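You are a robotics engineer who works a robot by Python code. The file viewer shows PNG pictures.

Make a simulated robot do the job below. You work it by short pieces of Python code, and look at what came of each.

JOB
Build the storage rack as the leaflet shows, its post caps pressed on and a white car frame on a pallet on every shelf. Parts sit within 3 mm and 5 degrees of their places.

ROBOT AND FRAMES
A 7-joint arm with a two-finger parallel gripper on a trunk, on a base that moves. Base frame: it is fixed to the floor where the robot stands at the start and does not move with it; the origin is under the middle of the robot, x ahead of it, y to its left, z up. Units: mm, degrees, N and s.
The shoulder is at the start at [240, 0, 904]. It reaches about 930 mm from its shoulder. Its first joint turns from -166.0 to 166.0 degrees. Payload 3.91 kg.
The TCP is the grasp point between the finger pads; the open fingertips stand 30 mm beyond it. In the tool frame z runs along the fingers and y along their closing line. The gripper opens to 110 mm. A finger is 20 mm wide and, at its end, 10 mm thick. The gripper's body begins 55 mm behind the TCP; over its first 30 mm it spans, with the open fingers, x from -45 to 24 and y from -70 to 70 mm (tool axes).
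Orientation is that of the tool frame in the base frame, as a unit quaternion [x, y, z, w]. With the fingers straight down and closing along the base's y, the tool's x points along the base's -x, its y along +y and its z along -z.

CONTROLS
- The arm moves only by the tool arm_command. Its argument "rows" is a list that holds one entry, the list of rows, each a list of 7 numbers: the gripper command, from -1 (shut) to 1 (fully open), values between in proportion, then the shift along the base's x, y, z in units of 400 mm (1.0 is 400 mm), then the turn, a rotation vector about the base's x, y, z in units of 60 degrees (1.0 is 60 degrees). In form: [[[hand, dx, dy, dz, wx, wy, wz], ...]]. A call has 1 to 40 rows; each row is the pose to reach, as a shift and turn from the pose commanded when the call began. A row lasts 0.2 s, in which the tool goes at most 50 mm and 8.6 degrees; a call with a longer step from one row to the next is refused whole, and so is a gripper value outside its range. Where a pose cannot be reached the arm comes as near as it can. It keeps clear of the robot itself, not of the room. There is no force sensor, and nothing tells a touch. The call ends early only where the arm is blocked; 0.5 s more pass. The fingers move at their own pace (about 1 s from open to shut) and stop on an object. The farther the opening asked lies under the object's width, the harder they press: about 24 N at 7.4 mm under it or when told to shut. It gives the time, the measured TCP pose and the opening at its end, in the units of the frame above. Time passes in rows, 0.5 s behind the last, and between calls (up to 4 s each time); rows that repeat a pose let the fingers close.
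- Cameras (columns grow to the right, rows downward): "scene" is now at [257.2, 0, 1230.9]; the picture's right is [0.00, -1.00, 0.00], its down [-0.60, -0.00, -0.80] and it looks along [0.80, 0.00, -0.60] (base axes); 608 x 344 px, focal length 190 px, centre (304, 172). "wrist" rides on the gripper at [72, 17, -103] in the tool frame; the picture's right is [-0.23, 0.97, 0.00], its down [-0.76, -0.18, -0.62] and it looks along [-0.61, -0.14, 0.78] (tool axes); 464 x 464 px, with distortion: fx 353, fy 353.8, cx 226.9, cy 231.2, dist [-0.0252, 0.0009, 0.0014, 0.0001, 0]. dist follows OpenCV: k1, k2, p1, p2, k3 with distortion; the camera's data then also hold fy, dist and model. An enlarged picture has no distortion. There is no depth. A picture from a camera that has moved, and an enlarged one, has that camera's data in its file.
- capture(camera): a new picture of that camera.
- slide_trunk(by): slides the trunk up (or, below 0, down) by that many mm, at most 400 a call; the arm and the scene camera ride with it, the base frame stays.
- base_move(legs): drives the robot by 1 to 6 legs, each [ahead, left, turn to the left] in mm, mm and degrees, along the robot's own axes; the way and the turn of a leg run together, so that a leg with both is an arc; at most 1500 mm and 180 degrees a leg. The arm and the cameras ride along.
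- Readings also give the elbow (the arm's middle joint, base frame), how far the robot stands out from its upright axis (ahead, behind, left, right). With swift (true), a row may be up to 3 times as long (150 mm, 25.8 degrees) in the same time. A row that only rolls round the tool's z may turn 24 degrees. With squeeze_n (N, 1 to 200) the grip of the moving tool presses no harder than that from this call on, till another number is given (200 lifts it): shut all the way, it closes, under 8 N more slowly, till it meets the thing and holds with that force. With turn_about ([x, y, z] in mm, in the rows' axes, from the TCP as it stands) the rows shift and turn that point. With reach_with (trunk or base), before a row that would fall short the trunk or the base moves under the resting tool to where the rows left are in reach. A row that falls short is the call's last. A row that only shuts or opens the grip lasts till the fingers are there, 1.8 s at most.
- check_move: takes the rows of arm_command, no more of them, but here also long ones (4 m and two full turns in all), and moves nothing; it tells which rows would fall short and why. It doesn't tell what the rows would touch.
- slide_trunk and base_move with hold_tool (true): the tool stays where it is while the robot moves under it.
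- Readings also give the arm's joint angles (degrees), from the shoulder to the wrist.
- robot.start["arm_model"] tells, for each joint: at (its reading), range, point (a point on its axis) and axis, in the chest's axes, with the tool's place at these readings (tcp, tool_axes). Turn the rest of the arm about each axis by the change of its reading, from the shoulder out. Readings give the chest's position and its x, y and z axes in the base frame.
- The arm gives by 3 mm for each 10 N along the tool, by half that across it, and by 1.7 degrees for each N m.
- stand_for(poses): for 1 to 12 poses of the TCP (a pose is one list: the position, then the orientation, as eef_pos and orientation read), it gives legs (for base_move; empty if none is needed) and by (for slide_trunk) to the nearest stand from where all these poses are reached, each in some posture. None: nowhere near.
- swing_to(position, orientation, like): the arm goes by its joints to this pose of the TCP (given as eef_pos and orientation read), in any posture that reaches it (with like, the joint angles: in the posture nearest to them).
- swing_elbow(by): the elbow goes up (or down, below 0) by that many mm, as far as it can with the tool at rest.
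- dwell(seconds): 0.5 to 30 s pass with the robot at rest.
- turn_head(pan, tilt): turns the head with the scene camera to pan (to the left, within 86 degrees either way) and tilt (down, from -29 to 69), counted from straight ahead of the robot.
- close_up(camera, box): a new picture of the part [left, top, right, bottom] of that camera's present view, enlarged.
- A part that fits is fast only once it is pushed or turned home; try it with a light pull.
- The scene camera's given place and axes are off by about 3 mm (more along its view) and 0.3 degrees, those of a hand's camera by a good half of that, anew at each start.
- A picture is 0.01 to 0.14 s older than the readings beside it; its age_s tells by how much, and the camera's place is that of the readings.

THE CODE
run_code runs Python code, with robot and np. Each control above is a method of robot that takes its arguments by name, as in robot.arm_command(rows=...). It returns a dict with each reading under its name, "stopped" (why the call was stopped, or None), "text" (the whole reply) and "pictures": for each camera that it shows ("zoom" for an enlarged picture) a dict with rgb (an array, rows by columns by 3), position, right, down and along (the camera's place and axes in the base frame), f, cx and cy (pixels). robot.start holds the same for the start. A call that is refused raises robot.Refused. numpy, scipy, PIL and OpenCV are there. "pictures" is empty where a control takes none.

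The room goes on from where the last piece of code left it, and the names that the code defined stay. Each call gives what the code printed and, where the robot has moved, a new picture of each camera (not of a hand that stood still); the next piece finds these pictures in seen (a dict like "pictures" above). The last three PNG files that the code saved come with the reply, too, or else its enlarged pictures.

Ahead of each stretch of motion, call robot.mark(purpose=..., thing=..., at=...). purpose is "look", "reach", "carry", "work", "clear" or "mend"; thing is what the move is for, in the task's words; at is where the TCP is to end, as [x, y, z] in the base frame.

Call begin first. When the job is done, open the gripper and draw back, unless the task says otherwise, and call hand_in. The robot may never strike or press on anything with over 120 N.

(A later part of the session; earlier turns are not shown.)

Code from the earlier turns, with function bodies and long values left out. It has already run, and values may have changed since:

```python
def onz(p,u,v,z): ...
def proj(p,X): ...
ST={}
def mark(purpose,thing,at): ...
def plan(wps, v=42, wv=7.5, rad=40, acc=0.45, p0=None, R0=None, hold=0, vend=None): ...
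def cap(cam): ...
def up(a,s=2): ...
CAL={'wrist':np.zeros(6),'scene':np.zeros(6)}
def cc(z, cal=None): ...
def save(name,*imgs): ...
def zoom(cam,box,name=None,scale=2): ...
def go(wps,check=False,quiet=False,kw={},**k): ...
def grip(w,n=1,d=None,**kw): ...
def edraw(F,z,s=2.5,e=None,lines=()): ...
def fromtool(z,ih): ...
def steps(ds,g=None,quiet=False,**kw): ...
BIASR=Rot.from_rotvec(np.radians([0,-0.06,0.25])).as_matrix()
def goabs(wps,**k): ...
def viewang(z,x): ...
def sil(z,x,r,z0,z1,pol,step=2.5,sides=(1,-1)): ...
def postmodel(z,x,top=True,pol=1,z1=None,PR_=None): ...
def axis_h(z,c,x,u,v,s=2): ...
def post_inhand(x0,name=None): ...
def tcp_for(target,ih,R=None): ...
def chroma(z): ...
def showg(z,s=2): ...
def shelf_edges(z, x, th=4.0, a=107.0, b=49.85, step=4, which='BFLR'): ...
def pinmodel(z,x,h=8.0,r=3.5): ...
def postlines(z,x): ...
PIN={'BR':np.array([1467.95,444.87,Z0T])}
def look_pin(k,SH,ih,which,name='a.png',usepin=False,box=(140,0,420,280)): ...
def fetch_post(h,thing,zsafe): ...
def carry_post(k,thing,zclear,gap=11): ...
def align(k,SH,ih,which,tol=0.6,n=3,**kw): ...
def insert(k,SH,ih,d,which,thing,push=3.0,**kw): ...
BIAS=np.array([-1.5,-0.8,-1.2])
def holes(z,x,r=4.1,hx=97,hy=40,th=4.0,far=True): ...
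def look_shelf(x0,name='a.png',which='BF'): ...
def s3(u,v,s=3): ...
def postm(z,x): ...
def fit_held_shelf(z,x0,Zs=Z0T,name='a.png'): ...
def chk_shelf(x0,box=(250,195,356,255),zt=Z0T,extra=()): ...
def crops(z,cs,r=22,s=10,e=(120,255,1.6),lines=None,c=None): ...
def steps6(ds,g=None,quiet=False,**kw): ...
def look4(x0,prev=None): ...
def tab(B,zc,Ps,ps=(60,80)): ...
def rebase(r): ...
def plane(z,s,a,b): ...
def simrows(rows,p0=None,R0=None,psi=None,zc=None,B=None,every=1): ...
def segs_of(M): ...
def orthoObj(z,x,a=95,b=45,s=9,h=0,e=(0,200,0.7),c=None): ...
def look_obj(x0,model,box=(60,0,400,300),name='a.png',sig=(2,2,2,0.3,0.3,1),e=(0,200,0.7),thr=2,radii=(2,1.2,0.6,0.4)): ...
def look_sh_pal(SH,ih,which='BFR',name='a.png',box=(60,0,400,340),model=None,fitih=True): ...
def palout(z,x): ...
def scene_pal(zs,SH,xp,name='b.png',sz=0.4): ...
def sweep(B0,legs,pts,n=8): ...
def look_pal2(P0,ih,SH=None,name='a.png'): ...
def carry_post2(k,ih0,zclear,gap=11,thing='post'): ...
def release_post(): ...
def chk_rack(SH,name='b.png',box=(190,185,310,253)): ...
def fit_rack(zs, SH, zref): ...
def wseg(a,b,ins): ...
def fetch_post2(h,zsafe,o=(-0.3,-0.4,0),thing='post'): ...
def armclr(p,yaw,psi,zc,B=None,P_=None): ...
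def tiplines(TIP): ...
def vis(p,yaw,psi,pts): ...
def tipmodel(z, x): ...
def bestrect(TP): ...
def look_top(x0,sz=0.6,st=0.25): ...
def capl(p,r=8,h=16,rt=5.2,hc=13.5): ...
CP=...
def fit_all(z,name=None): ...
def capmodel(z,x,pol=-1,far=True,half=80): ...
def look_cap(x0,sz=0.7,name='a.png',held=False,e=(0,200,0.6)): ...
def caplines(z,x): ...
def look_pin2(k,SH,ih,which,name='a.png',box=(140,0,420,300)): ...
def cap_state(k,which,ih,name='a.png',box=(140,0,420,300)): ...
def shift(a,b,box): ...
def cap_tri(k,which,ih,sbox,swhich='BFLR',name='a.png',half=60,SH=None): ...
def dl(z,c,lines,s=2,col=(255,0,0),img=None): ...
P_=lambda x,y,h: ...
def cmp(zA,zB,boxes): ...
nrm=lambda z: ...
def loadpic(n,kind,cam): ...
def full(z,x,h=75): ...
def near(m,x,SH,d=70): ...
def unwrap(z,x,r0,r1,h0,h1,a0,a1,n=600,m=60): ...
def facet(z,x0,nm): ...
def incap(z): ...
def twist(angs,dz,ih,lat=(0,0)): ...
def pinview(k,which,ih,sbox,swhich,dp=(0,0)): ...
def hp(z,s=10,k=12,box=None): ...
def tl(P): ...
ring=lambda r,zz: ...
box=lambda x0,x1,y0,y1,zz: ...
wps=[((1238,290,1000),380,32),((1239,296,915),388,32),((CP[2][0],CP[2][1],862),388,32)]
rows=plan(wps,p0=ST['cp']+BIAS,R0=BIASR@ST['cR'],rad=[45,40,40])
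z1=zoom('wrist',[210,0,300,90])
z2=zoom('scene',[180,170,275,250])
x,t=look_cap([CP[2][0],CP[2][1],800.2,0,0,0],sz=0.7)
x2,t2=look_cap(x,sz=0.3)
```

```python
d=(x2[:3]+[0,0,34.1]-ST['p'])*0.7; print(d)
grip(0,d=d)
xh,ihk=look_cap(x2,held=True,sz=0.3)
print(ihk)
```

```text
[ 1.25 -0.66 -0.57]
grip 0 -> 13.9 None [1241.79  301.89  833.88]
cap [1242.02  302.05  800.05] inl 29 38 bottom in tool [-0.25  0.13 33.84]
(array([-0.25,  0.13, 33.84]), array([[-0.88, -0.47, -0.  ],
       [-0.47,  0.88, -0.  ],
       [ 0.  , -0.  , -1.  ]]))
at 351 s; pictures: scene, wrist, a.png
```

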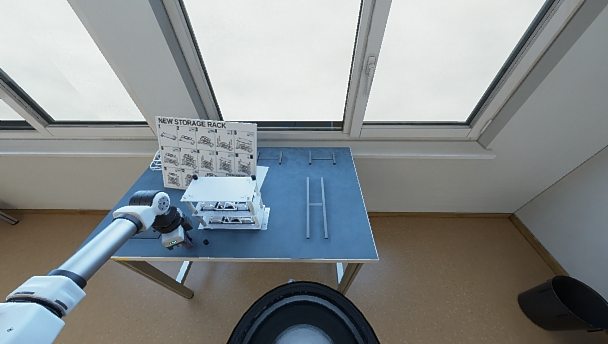

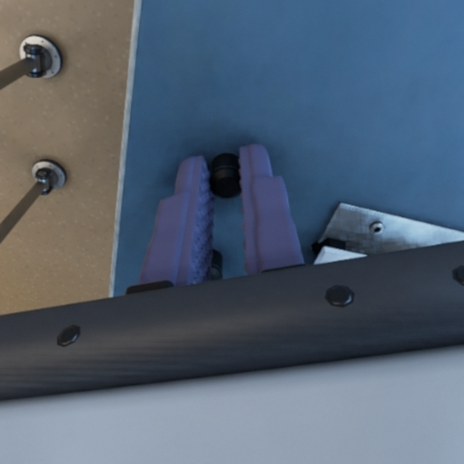

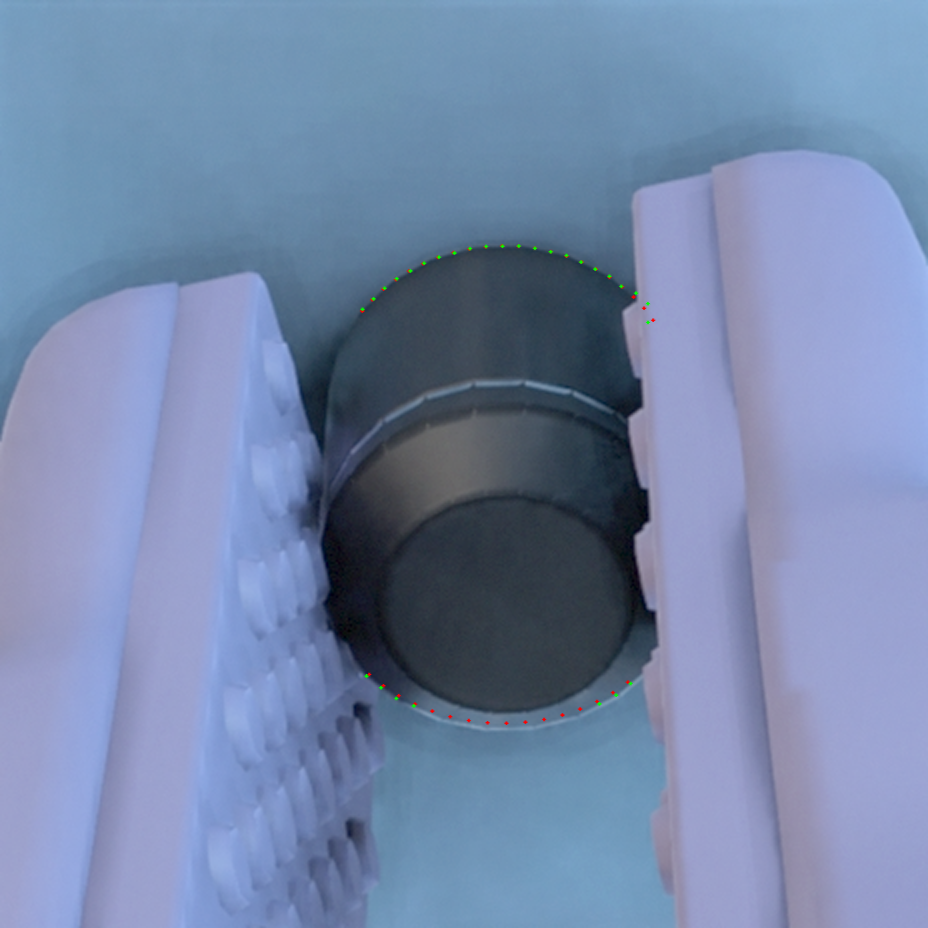

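```python
p=ST['p']; P=PIN['FL']
mark('carry','third post cap',(P[0],P[1],1013))
wps=[((1239,297,900),388,0),((1238,296,1048),372,0),((P[0],P[1],1052),345,0),((P[0],P[1],1030),345,0)]
rows=plan(wps,rad=[30,55,16]); simrows(rows,every=1)
go(wps,rad=[30,55,16],check=True,vend=8)
zs=zoom('scene',[180,175,270,235]); zw=zoom('wrist',(140,0,420,300)); save('b.png',up(zs['rgb'],2)); save('c.png',up(zw['rgb'],2))
xh,ihk=look_cap(fromtool(cap('wrist'),ihk),held=True,sz=0.01); print(ihk[0])
```

```text
0 [1241.  301.  843.] yaw 28 q [-103, 93, 104, 104, 90, 76, -117] elb [1280.  -46. 1138.] arm clr 268 hand clr 173
1 [1240.  299.  871.] yaw 28 q [-104, 95, 102, 105, 88, 77, -117] elb [1282.  -52. 1153.] arm clr 284 hand clr 184
2 [1239.  297.  912.] yaw 26 q [-105, 98, 98, 105, 84, 80, -115] elb [1285.  -57. 1174.] arm clr 306 hand clr 198
3 [1239.  297.  953.] yaw 22 q [-106, 101, 94, 105, 80, 83, -110] elb [1289.  -60. 1195.] arm clr 326 hand clr 216
4 [1238.  296.  995.] yaw 18 q [-106, 104, 90, 104, 76, 86, -104] elb [1294.  -61. 1215.] arm clr 347 hand clr 236
5 [1241.  302. 1034.] yaw 11 q [-105, 107, 87, 102, 73, 89, -98] elb [1298.  -55. 1232.] arm clr 360 hand clr 248
6 [1249.  317. 1049.] yaw 4 q [-103, 108, 86, 101, 72, 91, -91] elb [1297.  -41. 1239.] arm clr 354 hand clr 241
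7 [1258.  336. 1050.] yaw -4 q [-100, 108, 86, 100, 72, 91, -86] elb [1295.  -23. 1239.] arm clr 337 hand clr 224
8 [1268.  355. 1051.] yaw -11 q [-97, 108, 86, 99, 72, 91, -80] elb [1294.   -5. 1239.] arm clr 320 hand clr 207
9 [1273.  365. 1039.] yaw -15 q [-95, 107, 87, 98, 73, 90, -77] elb [1292.    4. 1234.] arm clr 304 hand clr 191
10 [1273.  365. 1030.] yaw -15 q [-95, 106, 88, 99, 74, 89, -78] elb [1291.    4. 1229.] arm clr 299 hand clr 187
t 353.6 p [1274.21  363.41 1030.06] eef [1275.36  363.83 1031.  ] yaw -14.72 zaxis deg [-0.1   0.47] w 13.9 | q [-96. 104.  86. 100.  76.  91. -78.] elb [1289.    1. 1216.] chest z 1129.6 stopped None
   meas-cmd [-0.8  -3.9  -0.84] eef-cmd [ 0.34 -3.48  0.09] rot [0.3  0.02 0.36]
cap [1274.44  363.7   996.23] inl 29 38 bottom in tool [-0.27  0.08 33.84]
[-0.27  0.08 33.84]
at 354 s; pictures: scene, wrist, b.png, c.png, a.png
```

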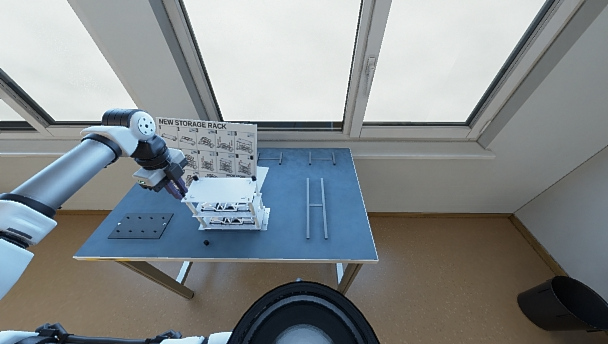

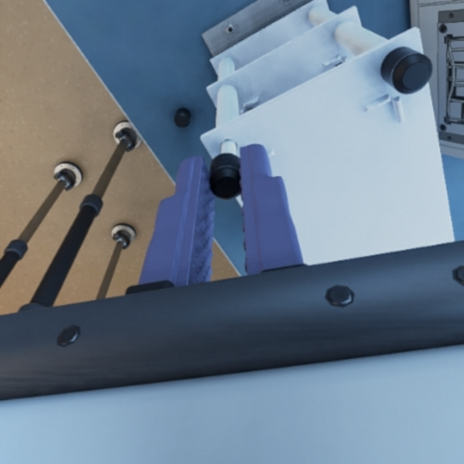

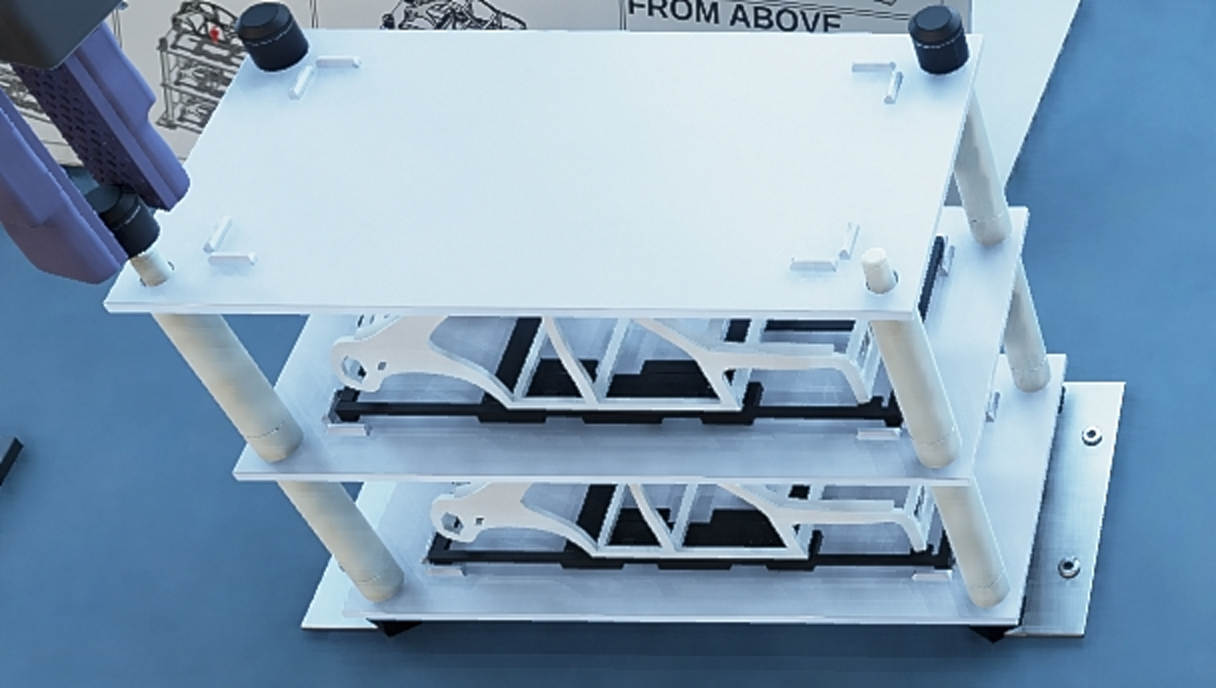

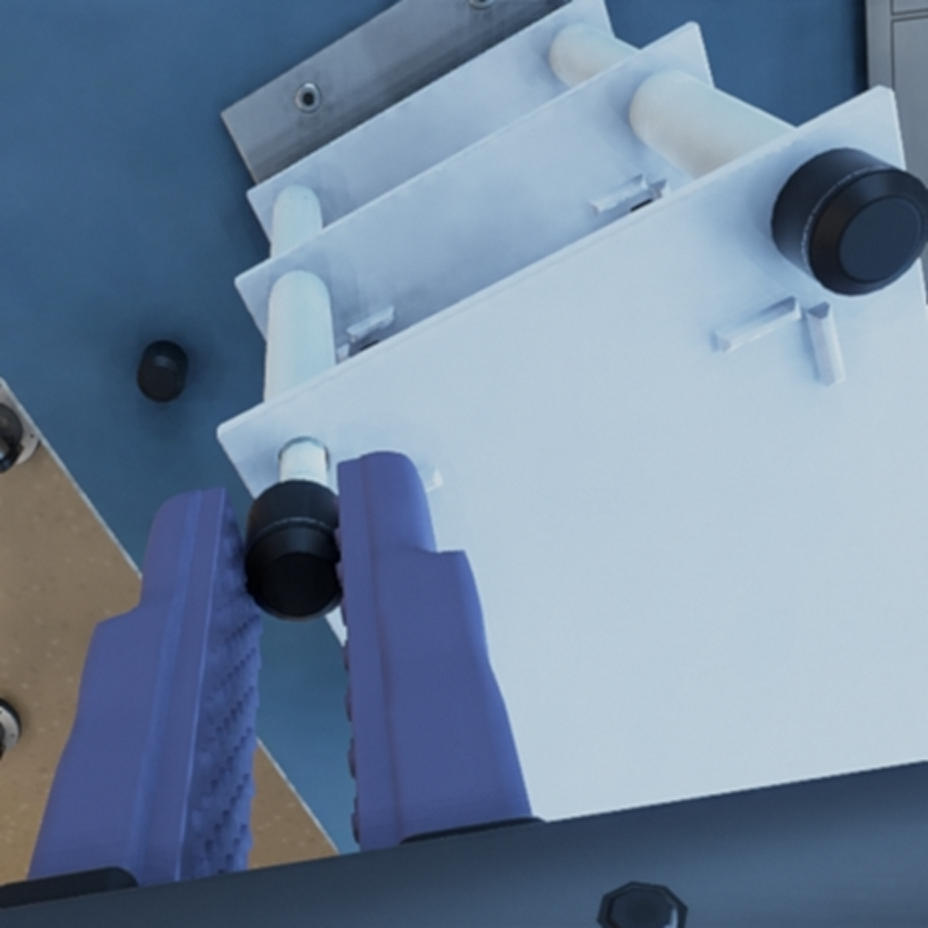

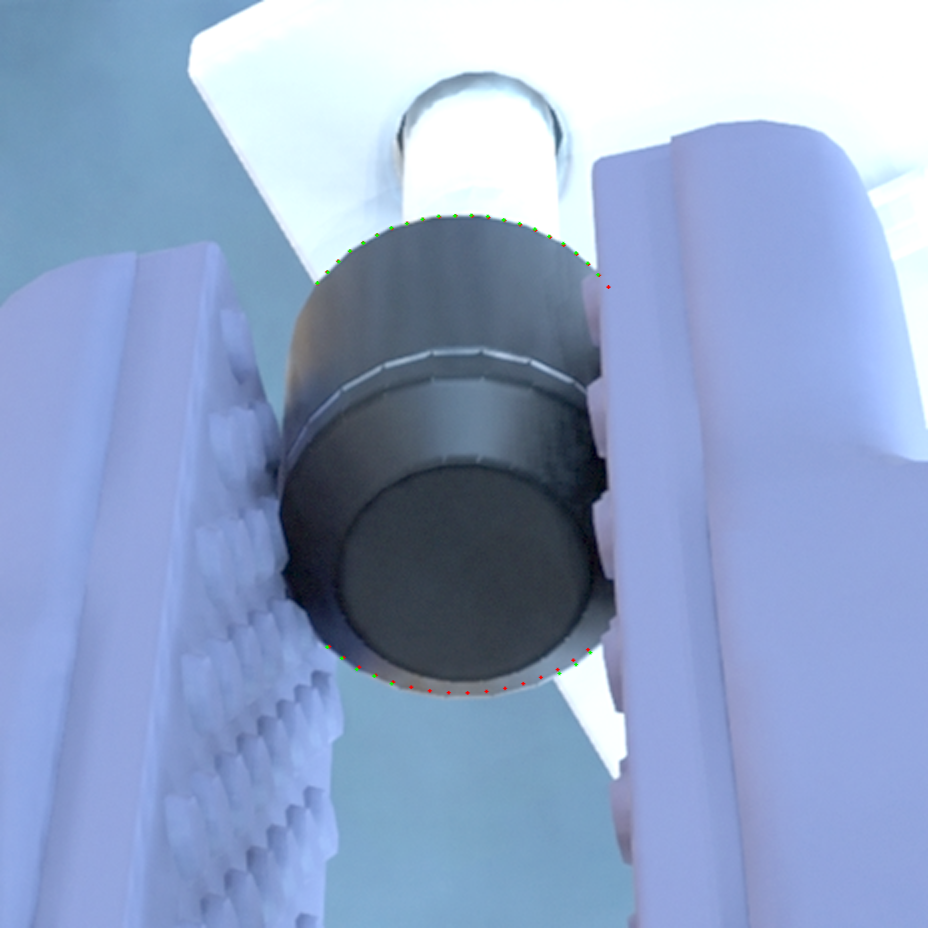

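```python
print(CAL)
d3,F=cap_tri('FL','BFL',ihk,[178,172,270,225],swhich='BFLR')
save('b.png',edraw(F,F['_items'][2][0],2))
```

```text
{'wrist': array([ 0.59,  0.48,  0.23,  0.05, -0.06, -0.23]), 'scene': array([ 2.12,  2.22, -1.28, -0.02, -0.01,  0.31])}
tri need [ -1.14   1.89 -17.21] ['24/36', '87/90', '251/277', '21/23']
at 354 s; pictures: a.png, b.png
```

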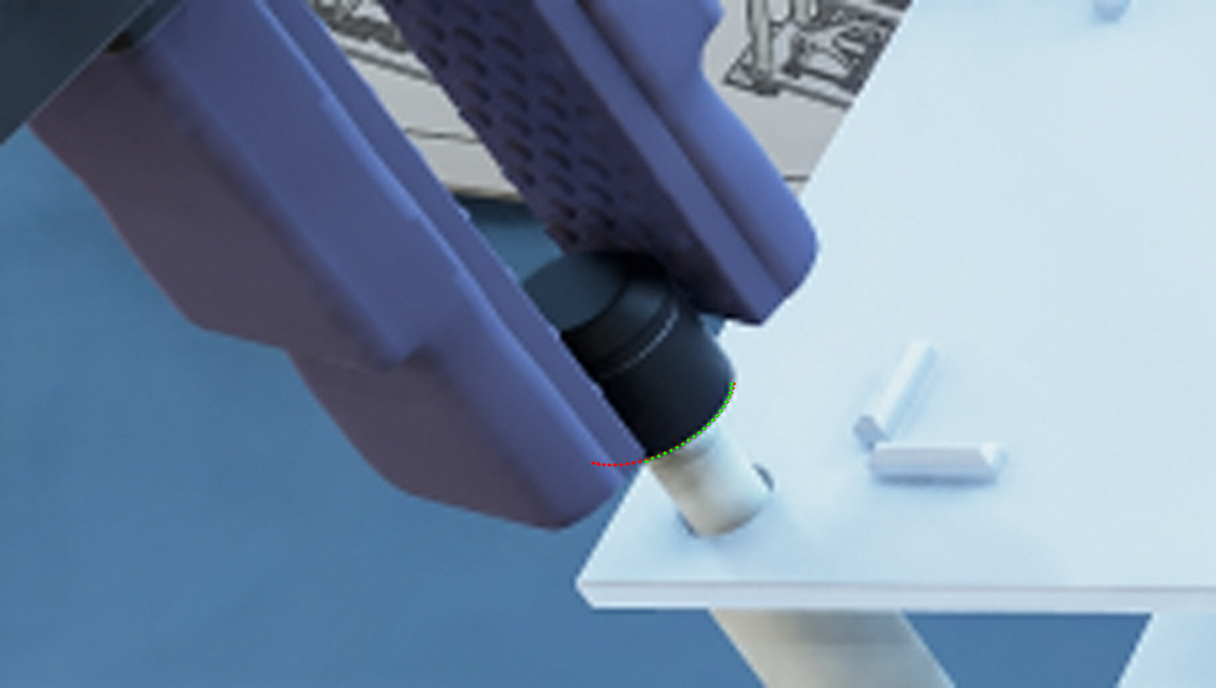

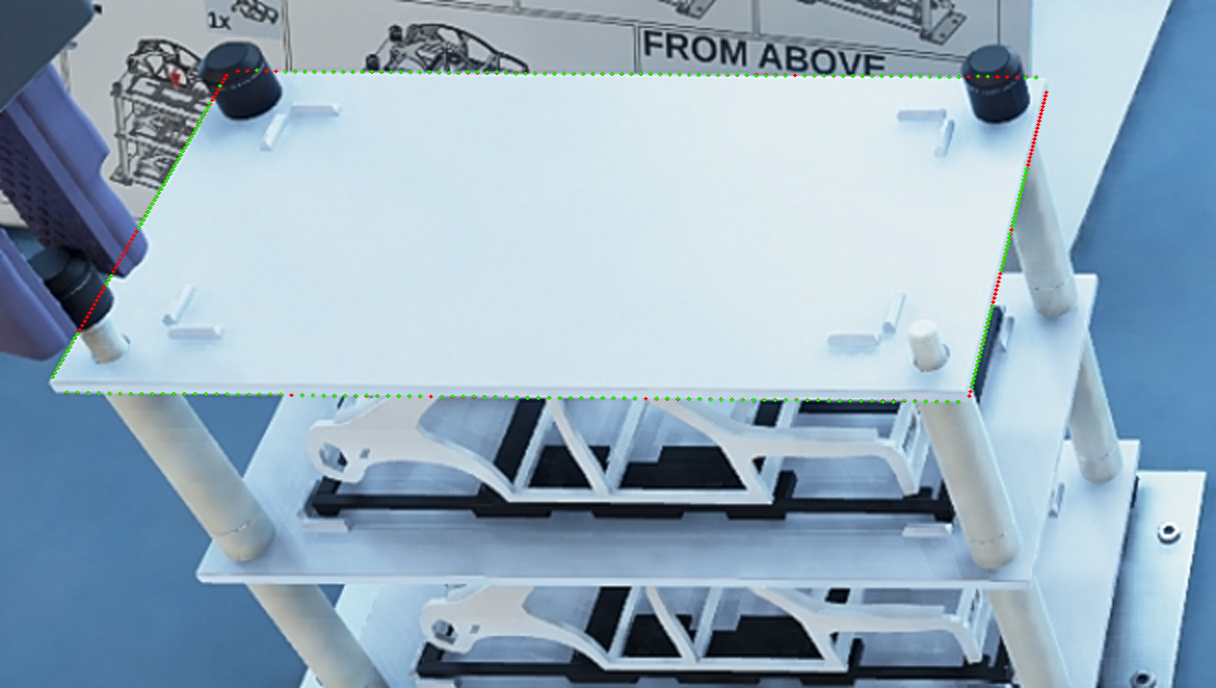

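```python
steps([(-0.9,1.2,-3),(-0.9,1.2,-4.7)])
SBOX=[178,172,270,225]
d3,F=pinview('FL','BFL',ihk,SBOX,'BFLR',dp=(0,-0.4))
```

```text
t 354.3 p [1273.26  367.8  1024.49] eef [1272.58  365.98 1024.4 ] yaw -14.77 zaxis deg [-0.17  0.45] w 13.9 | q [-95. 103.  87.  99.  76.  90. -78.] elb [1288.    4. 1215.] chest z 1129.6 stopped None
   meas-cmd [-0.86 -0.72 -1.72] eef-cmd [-1.53 -2.53 -1.81] rot [0.29 0.09 0.32]
tri need [  0.28  -1.72 -12.21] ['27/35', '95/98', '247/276', '22/23']
at 354 s; pictures: scene, wrist, a.png, b.png
```

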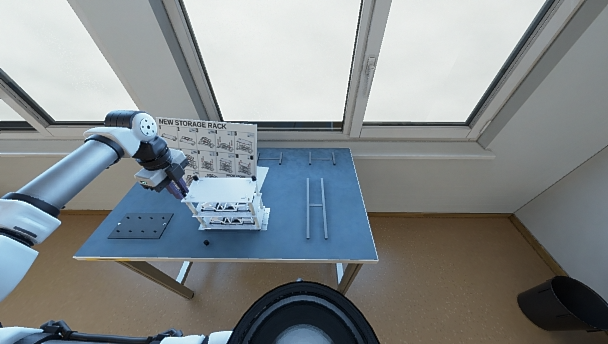

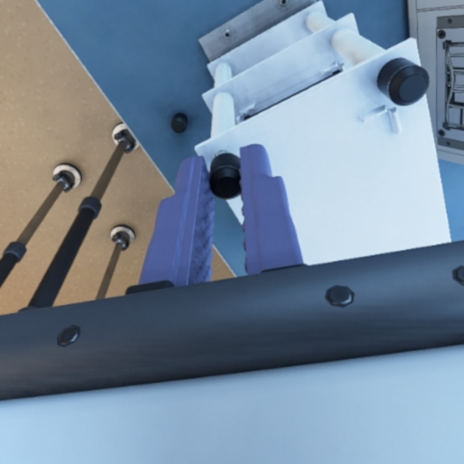

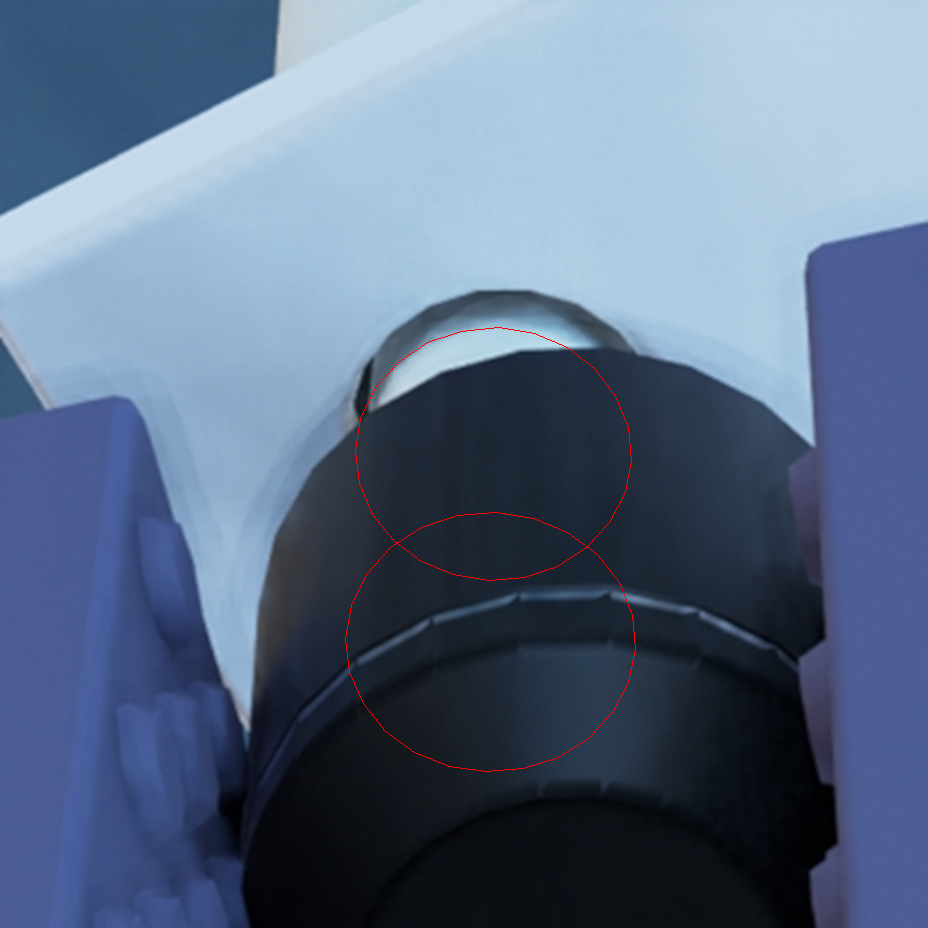

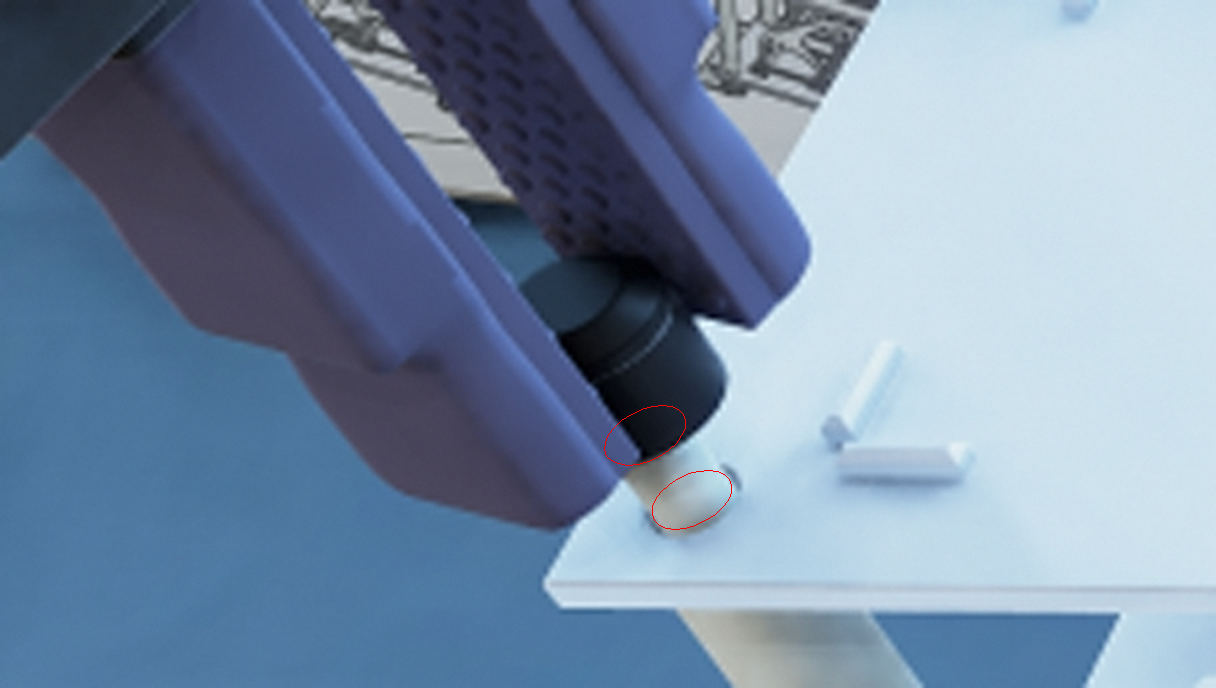

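```python
steps([(0.1,-1.6,0)])
d3,F=pinview('FL','BFL',ihk,SBOX,'BFLR',dp=(0,-0.3))
```

```text
t 354.8 p [1272.55  365.86 1024.96] eef [1272.52  364.41 1025.6 ] yaw -14.83 zaxis deg [-0.19  0.63] w 13.9 | q [-96. 104.  87.  99.  76.  90. -78.] elb [1291.    1. 1217.] chest z 1129.6 stopped None
   meas-cmd [-1.67 -1.05 -1.24] eef-cmd [-1.7  -2.51 -0.61] rot [0.46 0.11 0.25]
tri need [  0.65   0.19 -13.  ] ['26/37', '93/95', '246/272', '23/23']
at 355 s; pictures: scene, wrist, a.png, b.png
```

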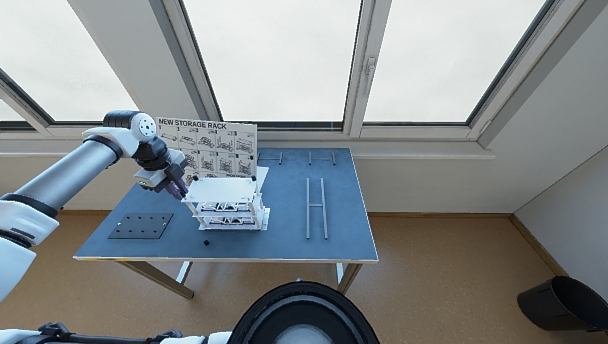

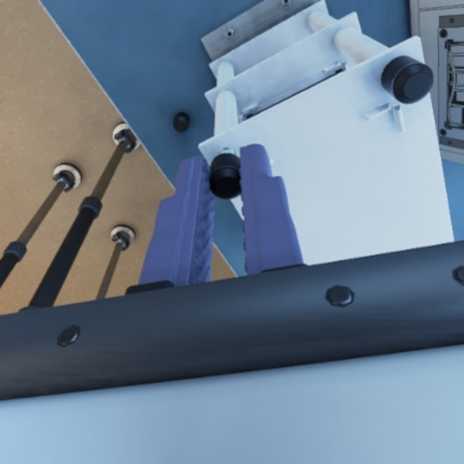

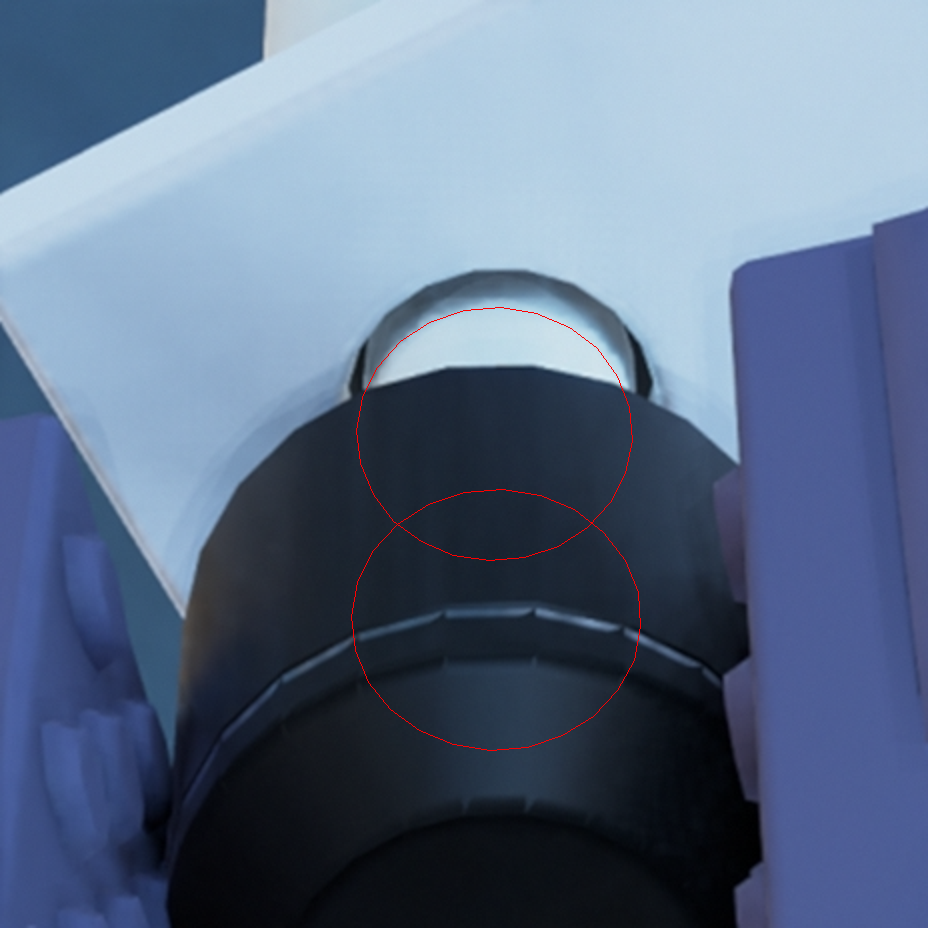

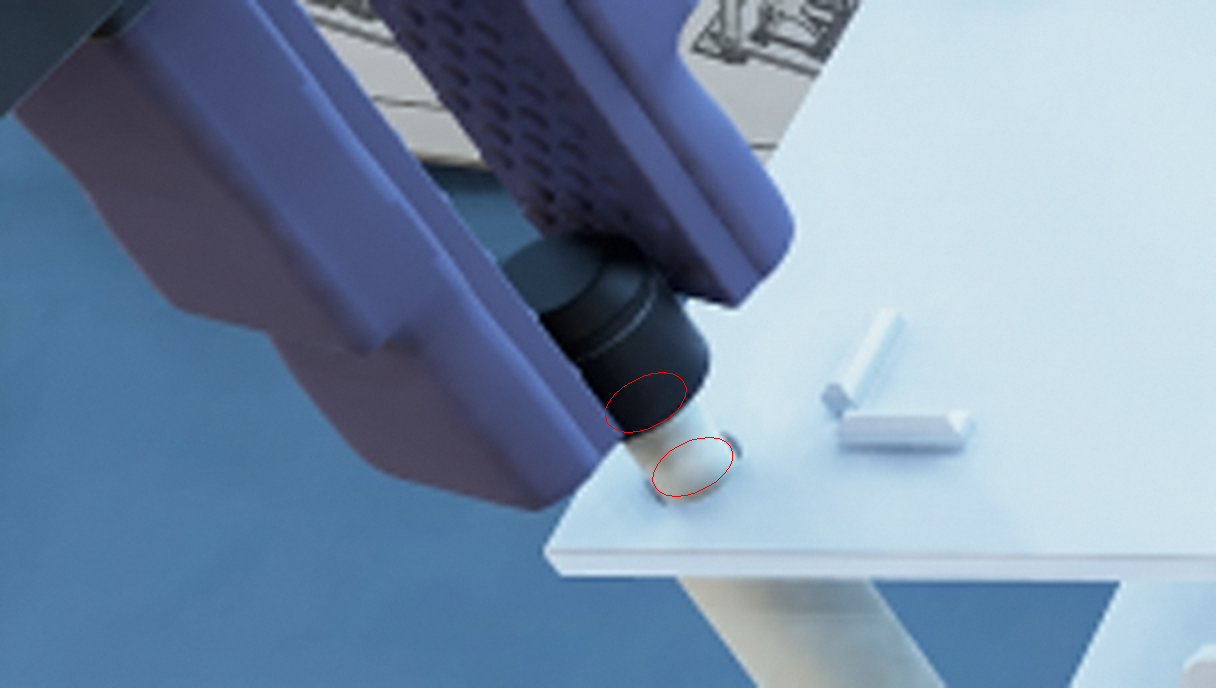

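```python
mark('work','third post cap',ST['p']+[0,0,-13])
steps([(0.3,-0.2,-3),(0.4,-0.3,-7),(0.4,-0.3,-11),(0.4,-0.3,-15),(0.4,-0.3,-18),(0.4,-0.3,-20.2),(0.4,-0.3,-20.2)])
xh,ihk2=look_cap(fromtool(cap('wrist'),ihk),held=True,sz=0.01,name=None)
d3,F=cap_tri('FL','BFL',ihk2,SBOX,swhich='BFLR')
zA=zoom('wrist',(140,0,420,300)); zsA=zoom('scene',SBOX); zA1=zoom('wrist',[180,125,270,215])
save('b.png',up(zA1['rgb'],2))
```

```text
t 356.4 p [1274.24  365.11 1012.78] eef [1273.87  364.31 1010.5 ] yaw -14.78 zaxis deg [-0.32  0.7 ] w 13.9 | q [-96. 102.  88. 100.  78.  89. -79.] elb [1286.    0. 1209.] chest z 1128.9 stopped None
   meas-cmd [-0.38 -1.5   6.77] eef-cmd [-0.75 -2.3   4.49] rot [0.53 0.24 0.3 ]
cap [1274.47  365.52  978.94] inl 37 38 bottom in tool [-0.41  0.11 33.83]
tri need [-0.49  0.26 -0.04] ['37/38', '86/89', '221/256', '20/22']
at 356 s; pictures: scene, wrist, a.png, b.png
```

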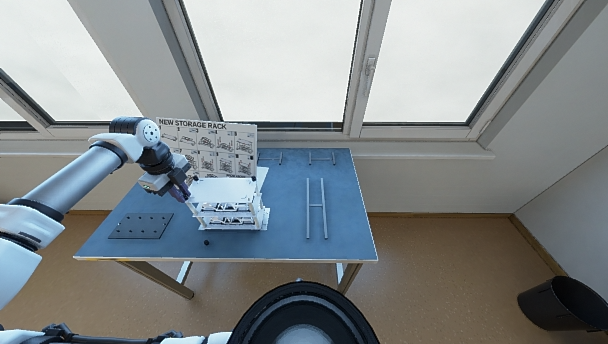

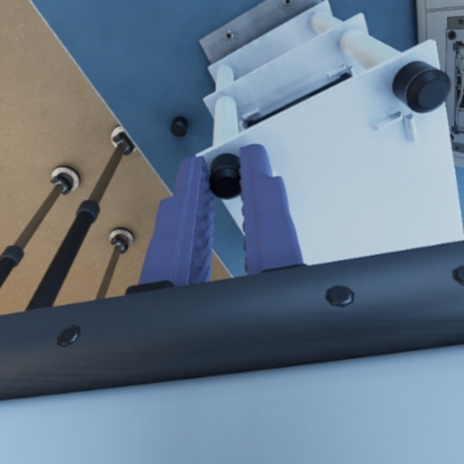

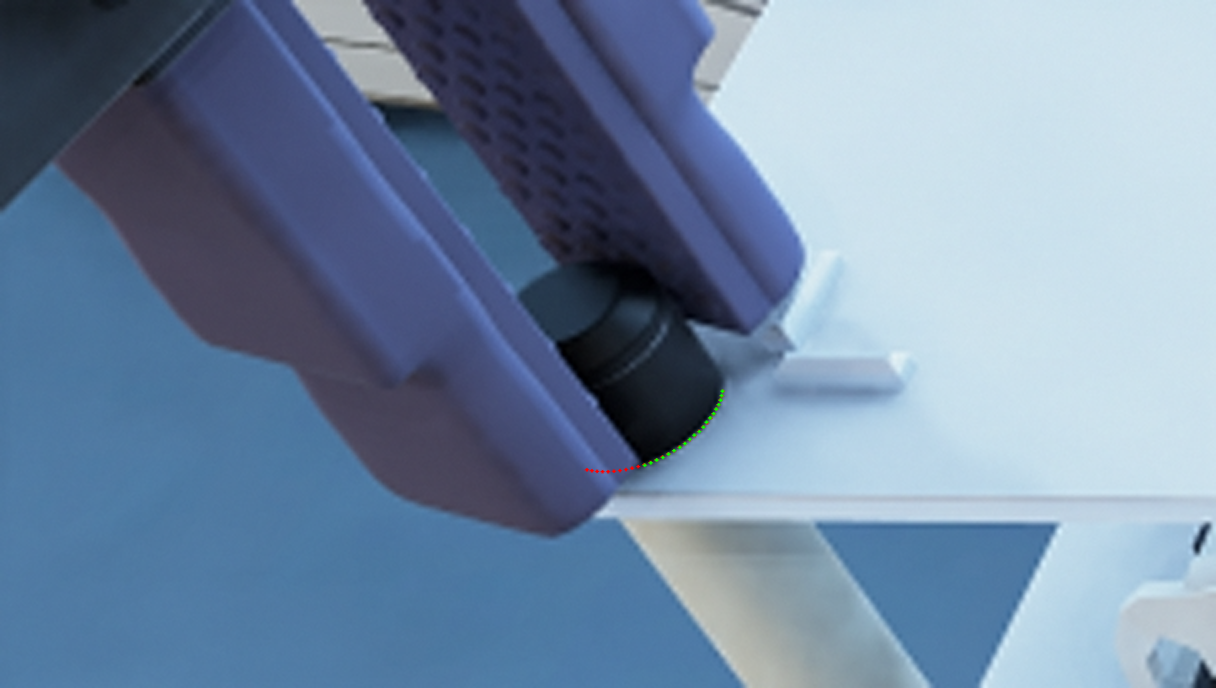

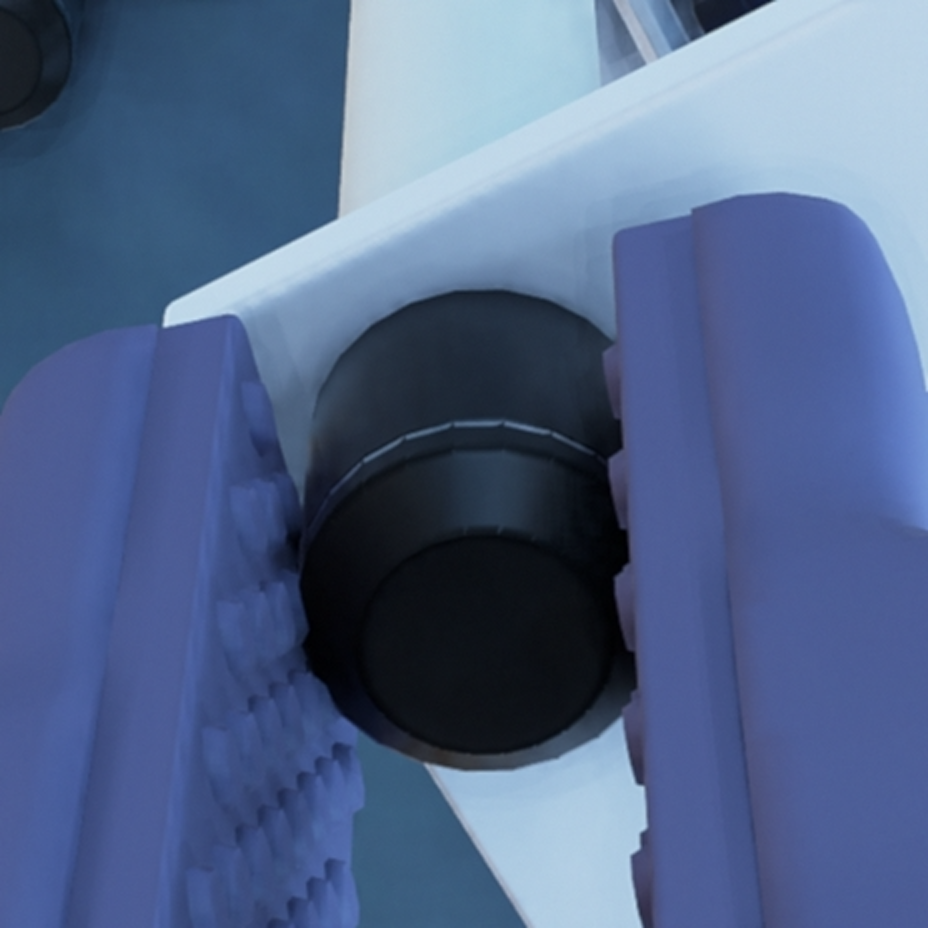

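```python
steps([(0,0,4),(0,0,8),(0,0,10.3)])
zB=zoom('wrist',(140,0,420,300)); zsB=zoom('scene',SBOX); zB1=zoom('wrist',[180,125,270,215])
cmp(zA1,zB1,{'edge':(260,120,560,270),'cap':(340,420,600,740)})
save('b.png',up(zsB['rgb'],2))
nrm=lambda z:(z['rgb'].astype(float)-z['rgb'].mean())/z['rgb'].std()*50
save('c.png',up(np.clip(128+3*(nrm(zsB)-nrm(zsA)),0,255).astype(np.uint8),2))
```

```text
t 357.4 p [1272.5   364.87 1014.37] eef [1272.24  365.41 1016.7 ] yaw -14.77 zaxis deg [-0.1   0.45] w 13.9 | q [-96. 103.  87. 100.  77.  90. -78.] elb [1287.    0. 1208.] chest z 1126.2 stopped None
   meas-cmd [-2.12 -1.74 -1.94] eef-cmd [-2.38 -1.2   0.39] rot [0.29 0.02 0.31]
edge (array([ 6.63, -1.27], dtype=float32), 0.993)
cap (array([0.05, 0.02], dtype=float32), 0.995)
at 357 s; pictures: scene, wrist, a.png, b.png, c.png
```

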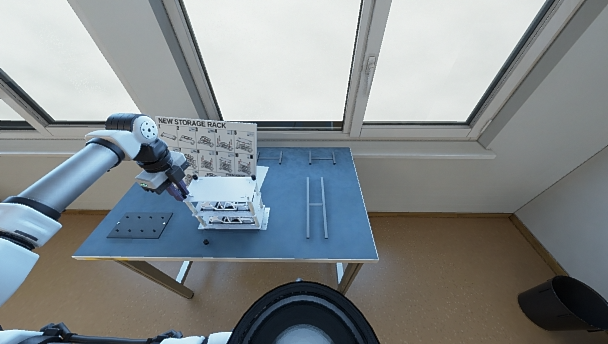

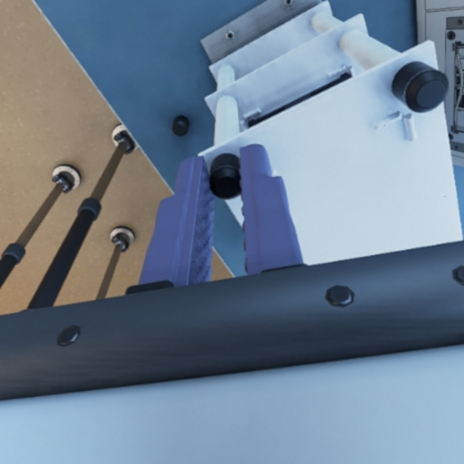

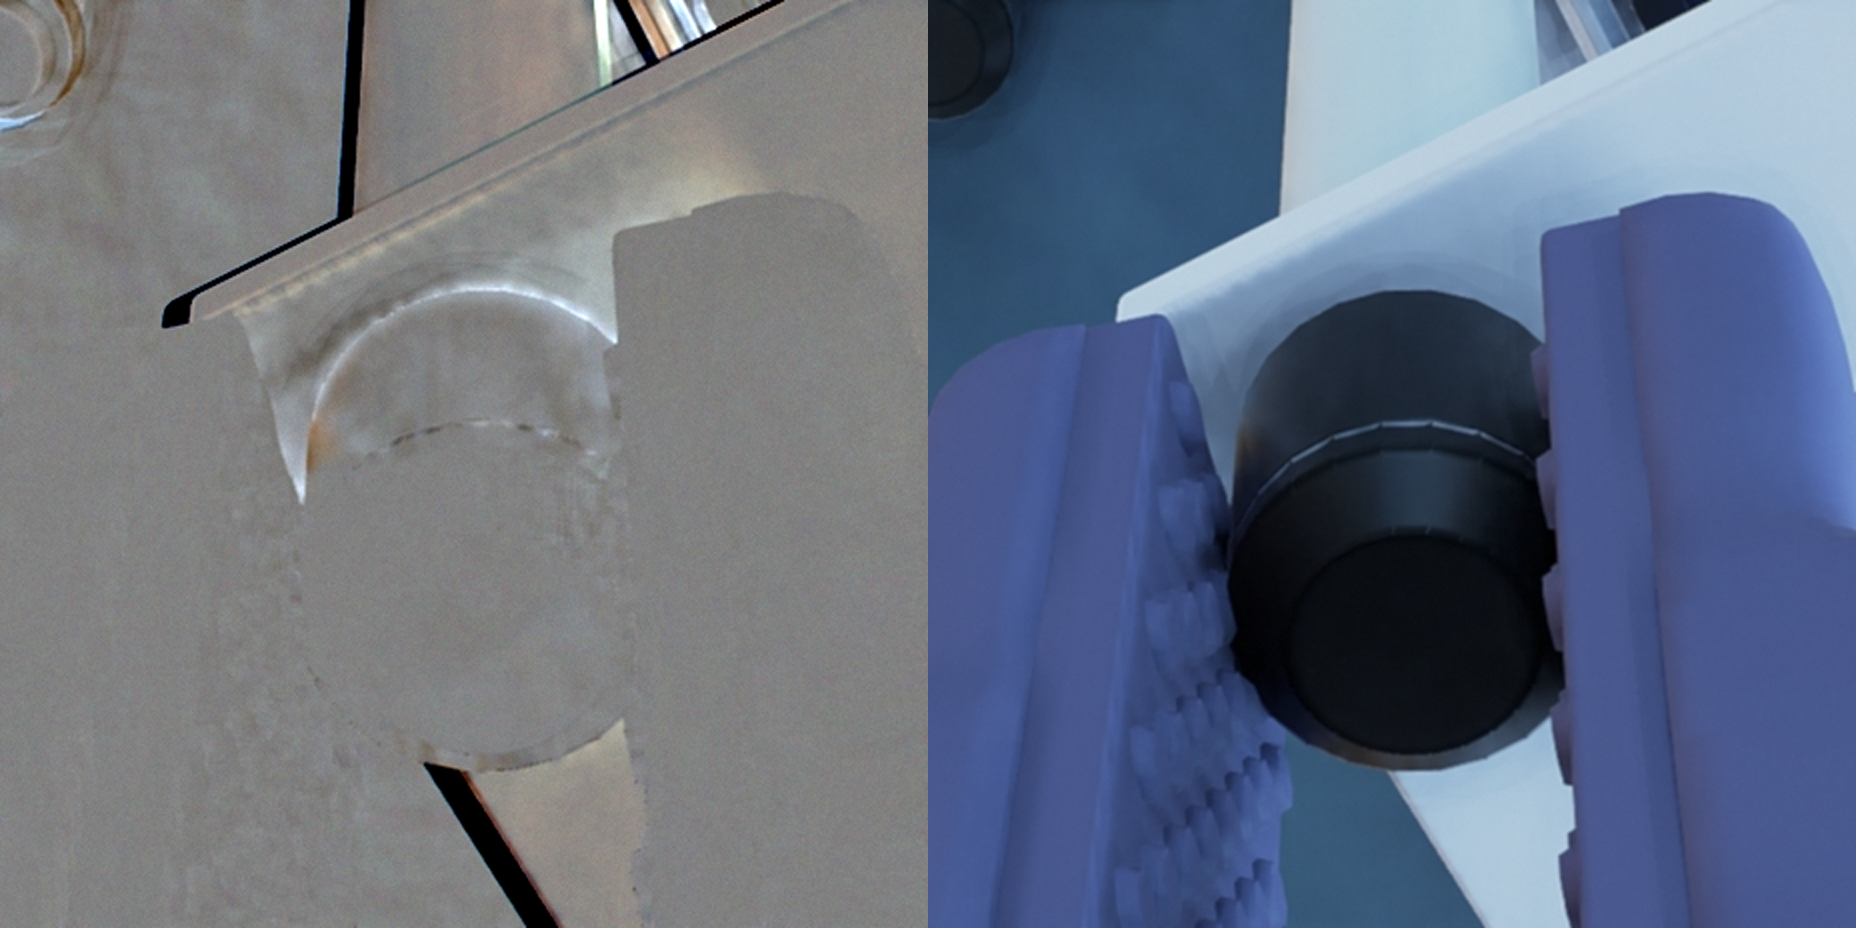

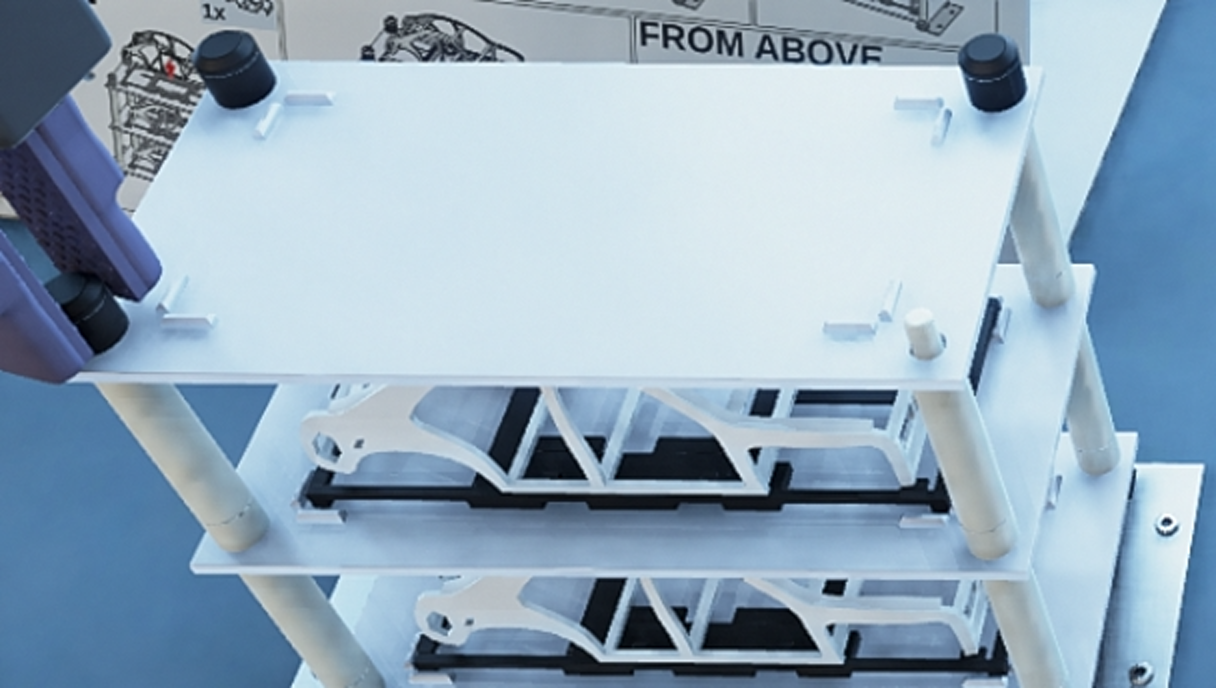

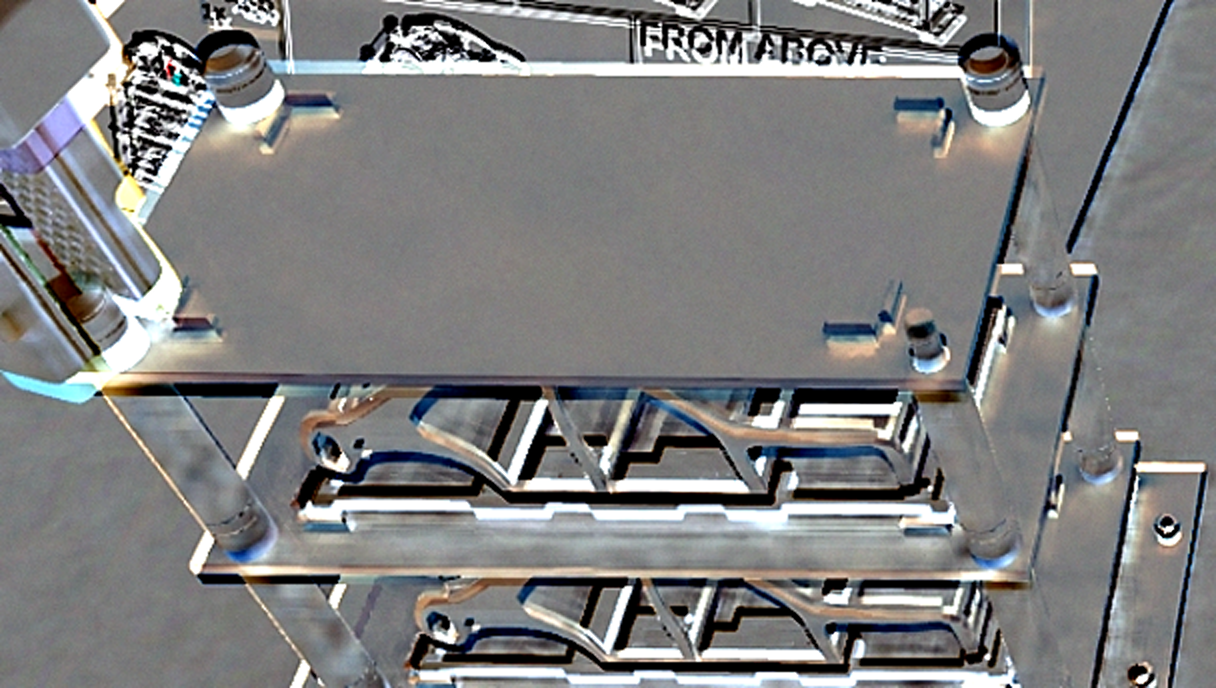

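```python
d3,F=cap_tri('FL','BFL',ihk2,SBOX,swhich='BFLR',name=None)
steps([(0.3,0,2.5)])
d3,F=cap_tri('FL','BFL',ihk2,SBOX,swhich='BFLR',name='c.png')
zB=zoom('wrist',(140,0,420,300)); zsB=zoom('scene',SBOX); zB1=zoom('wrist',[180,125,270,215])
cmp(zA,zB,{'edge':(300,200,700,420)})
save('b.png',up(zsB['rgb'],2))
```

```text
tri need [ 0.65  0.67 -2.56] ['37/37', '88/90', '229/261', '22/22']
t 357.8 p [1274.12  364.74 1017.42] eef [1272.99  365.53 1018.9 ] yaw -14.78 zaxis deg [-0.15  0.44] w 13.9 | q [-96. 103.  87. 100.  77.  90. -78.] elb [1286.    4. 1210.] chest z 1126.3 stopped None
   meas-cmd [-0.79 -1.87 -1.39] eef-cmd [-1.93 -1.08  0.09] rot [0.27 0.07 0.31]
tri need [-0.34  0.46 -5.81] ['36/37', '87/91', '233/269', '23/24']
edge (array([-1.68, -7.01], dtype=float32), 0.965)
at 358 s; pictures: scene, wrist, c.png, a.png, b.png
```

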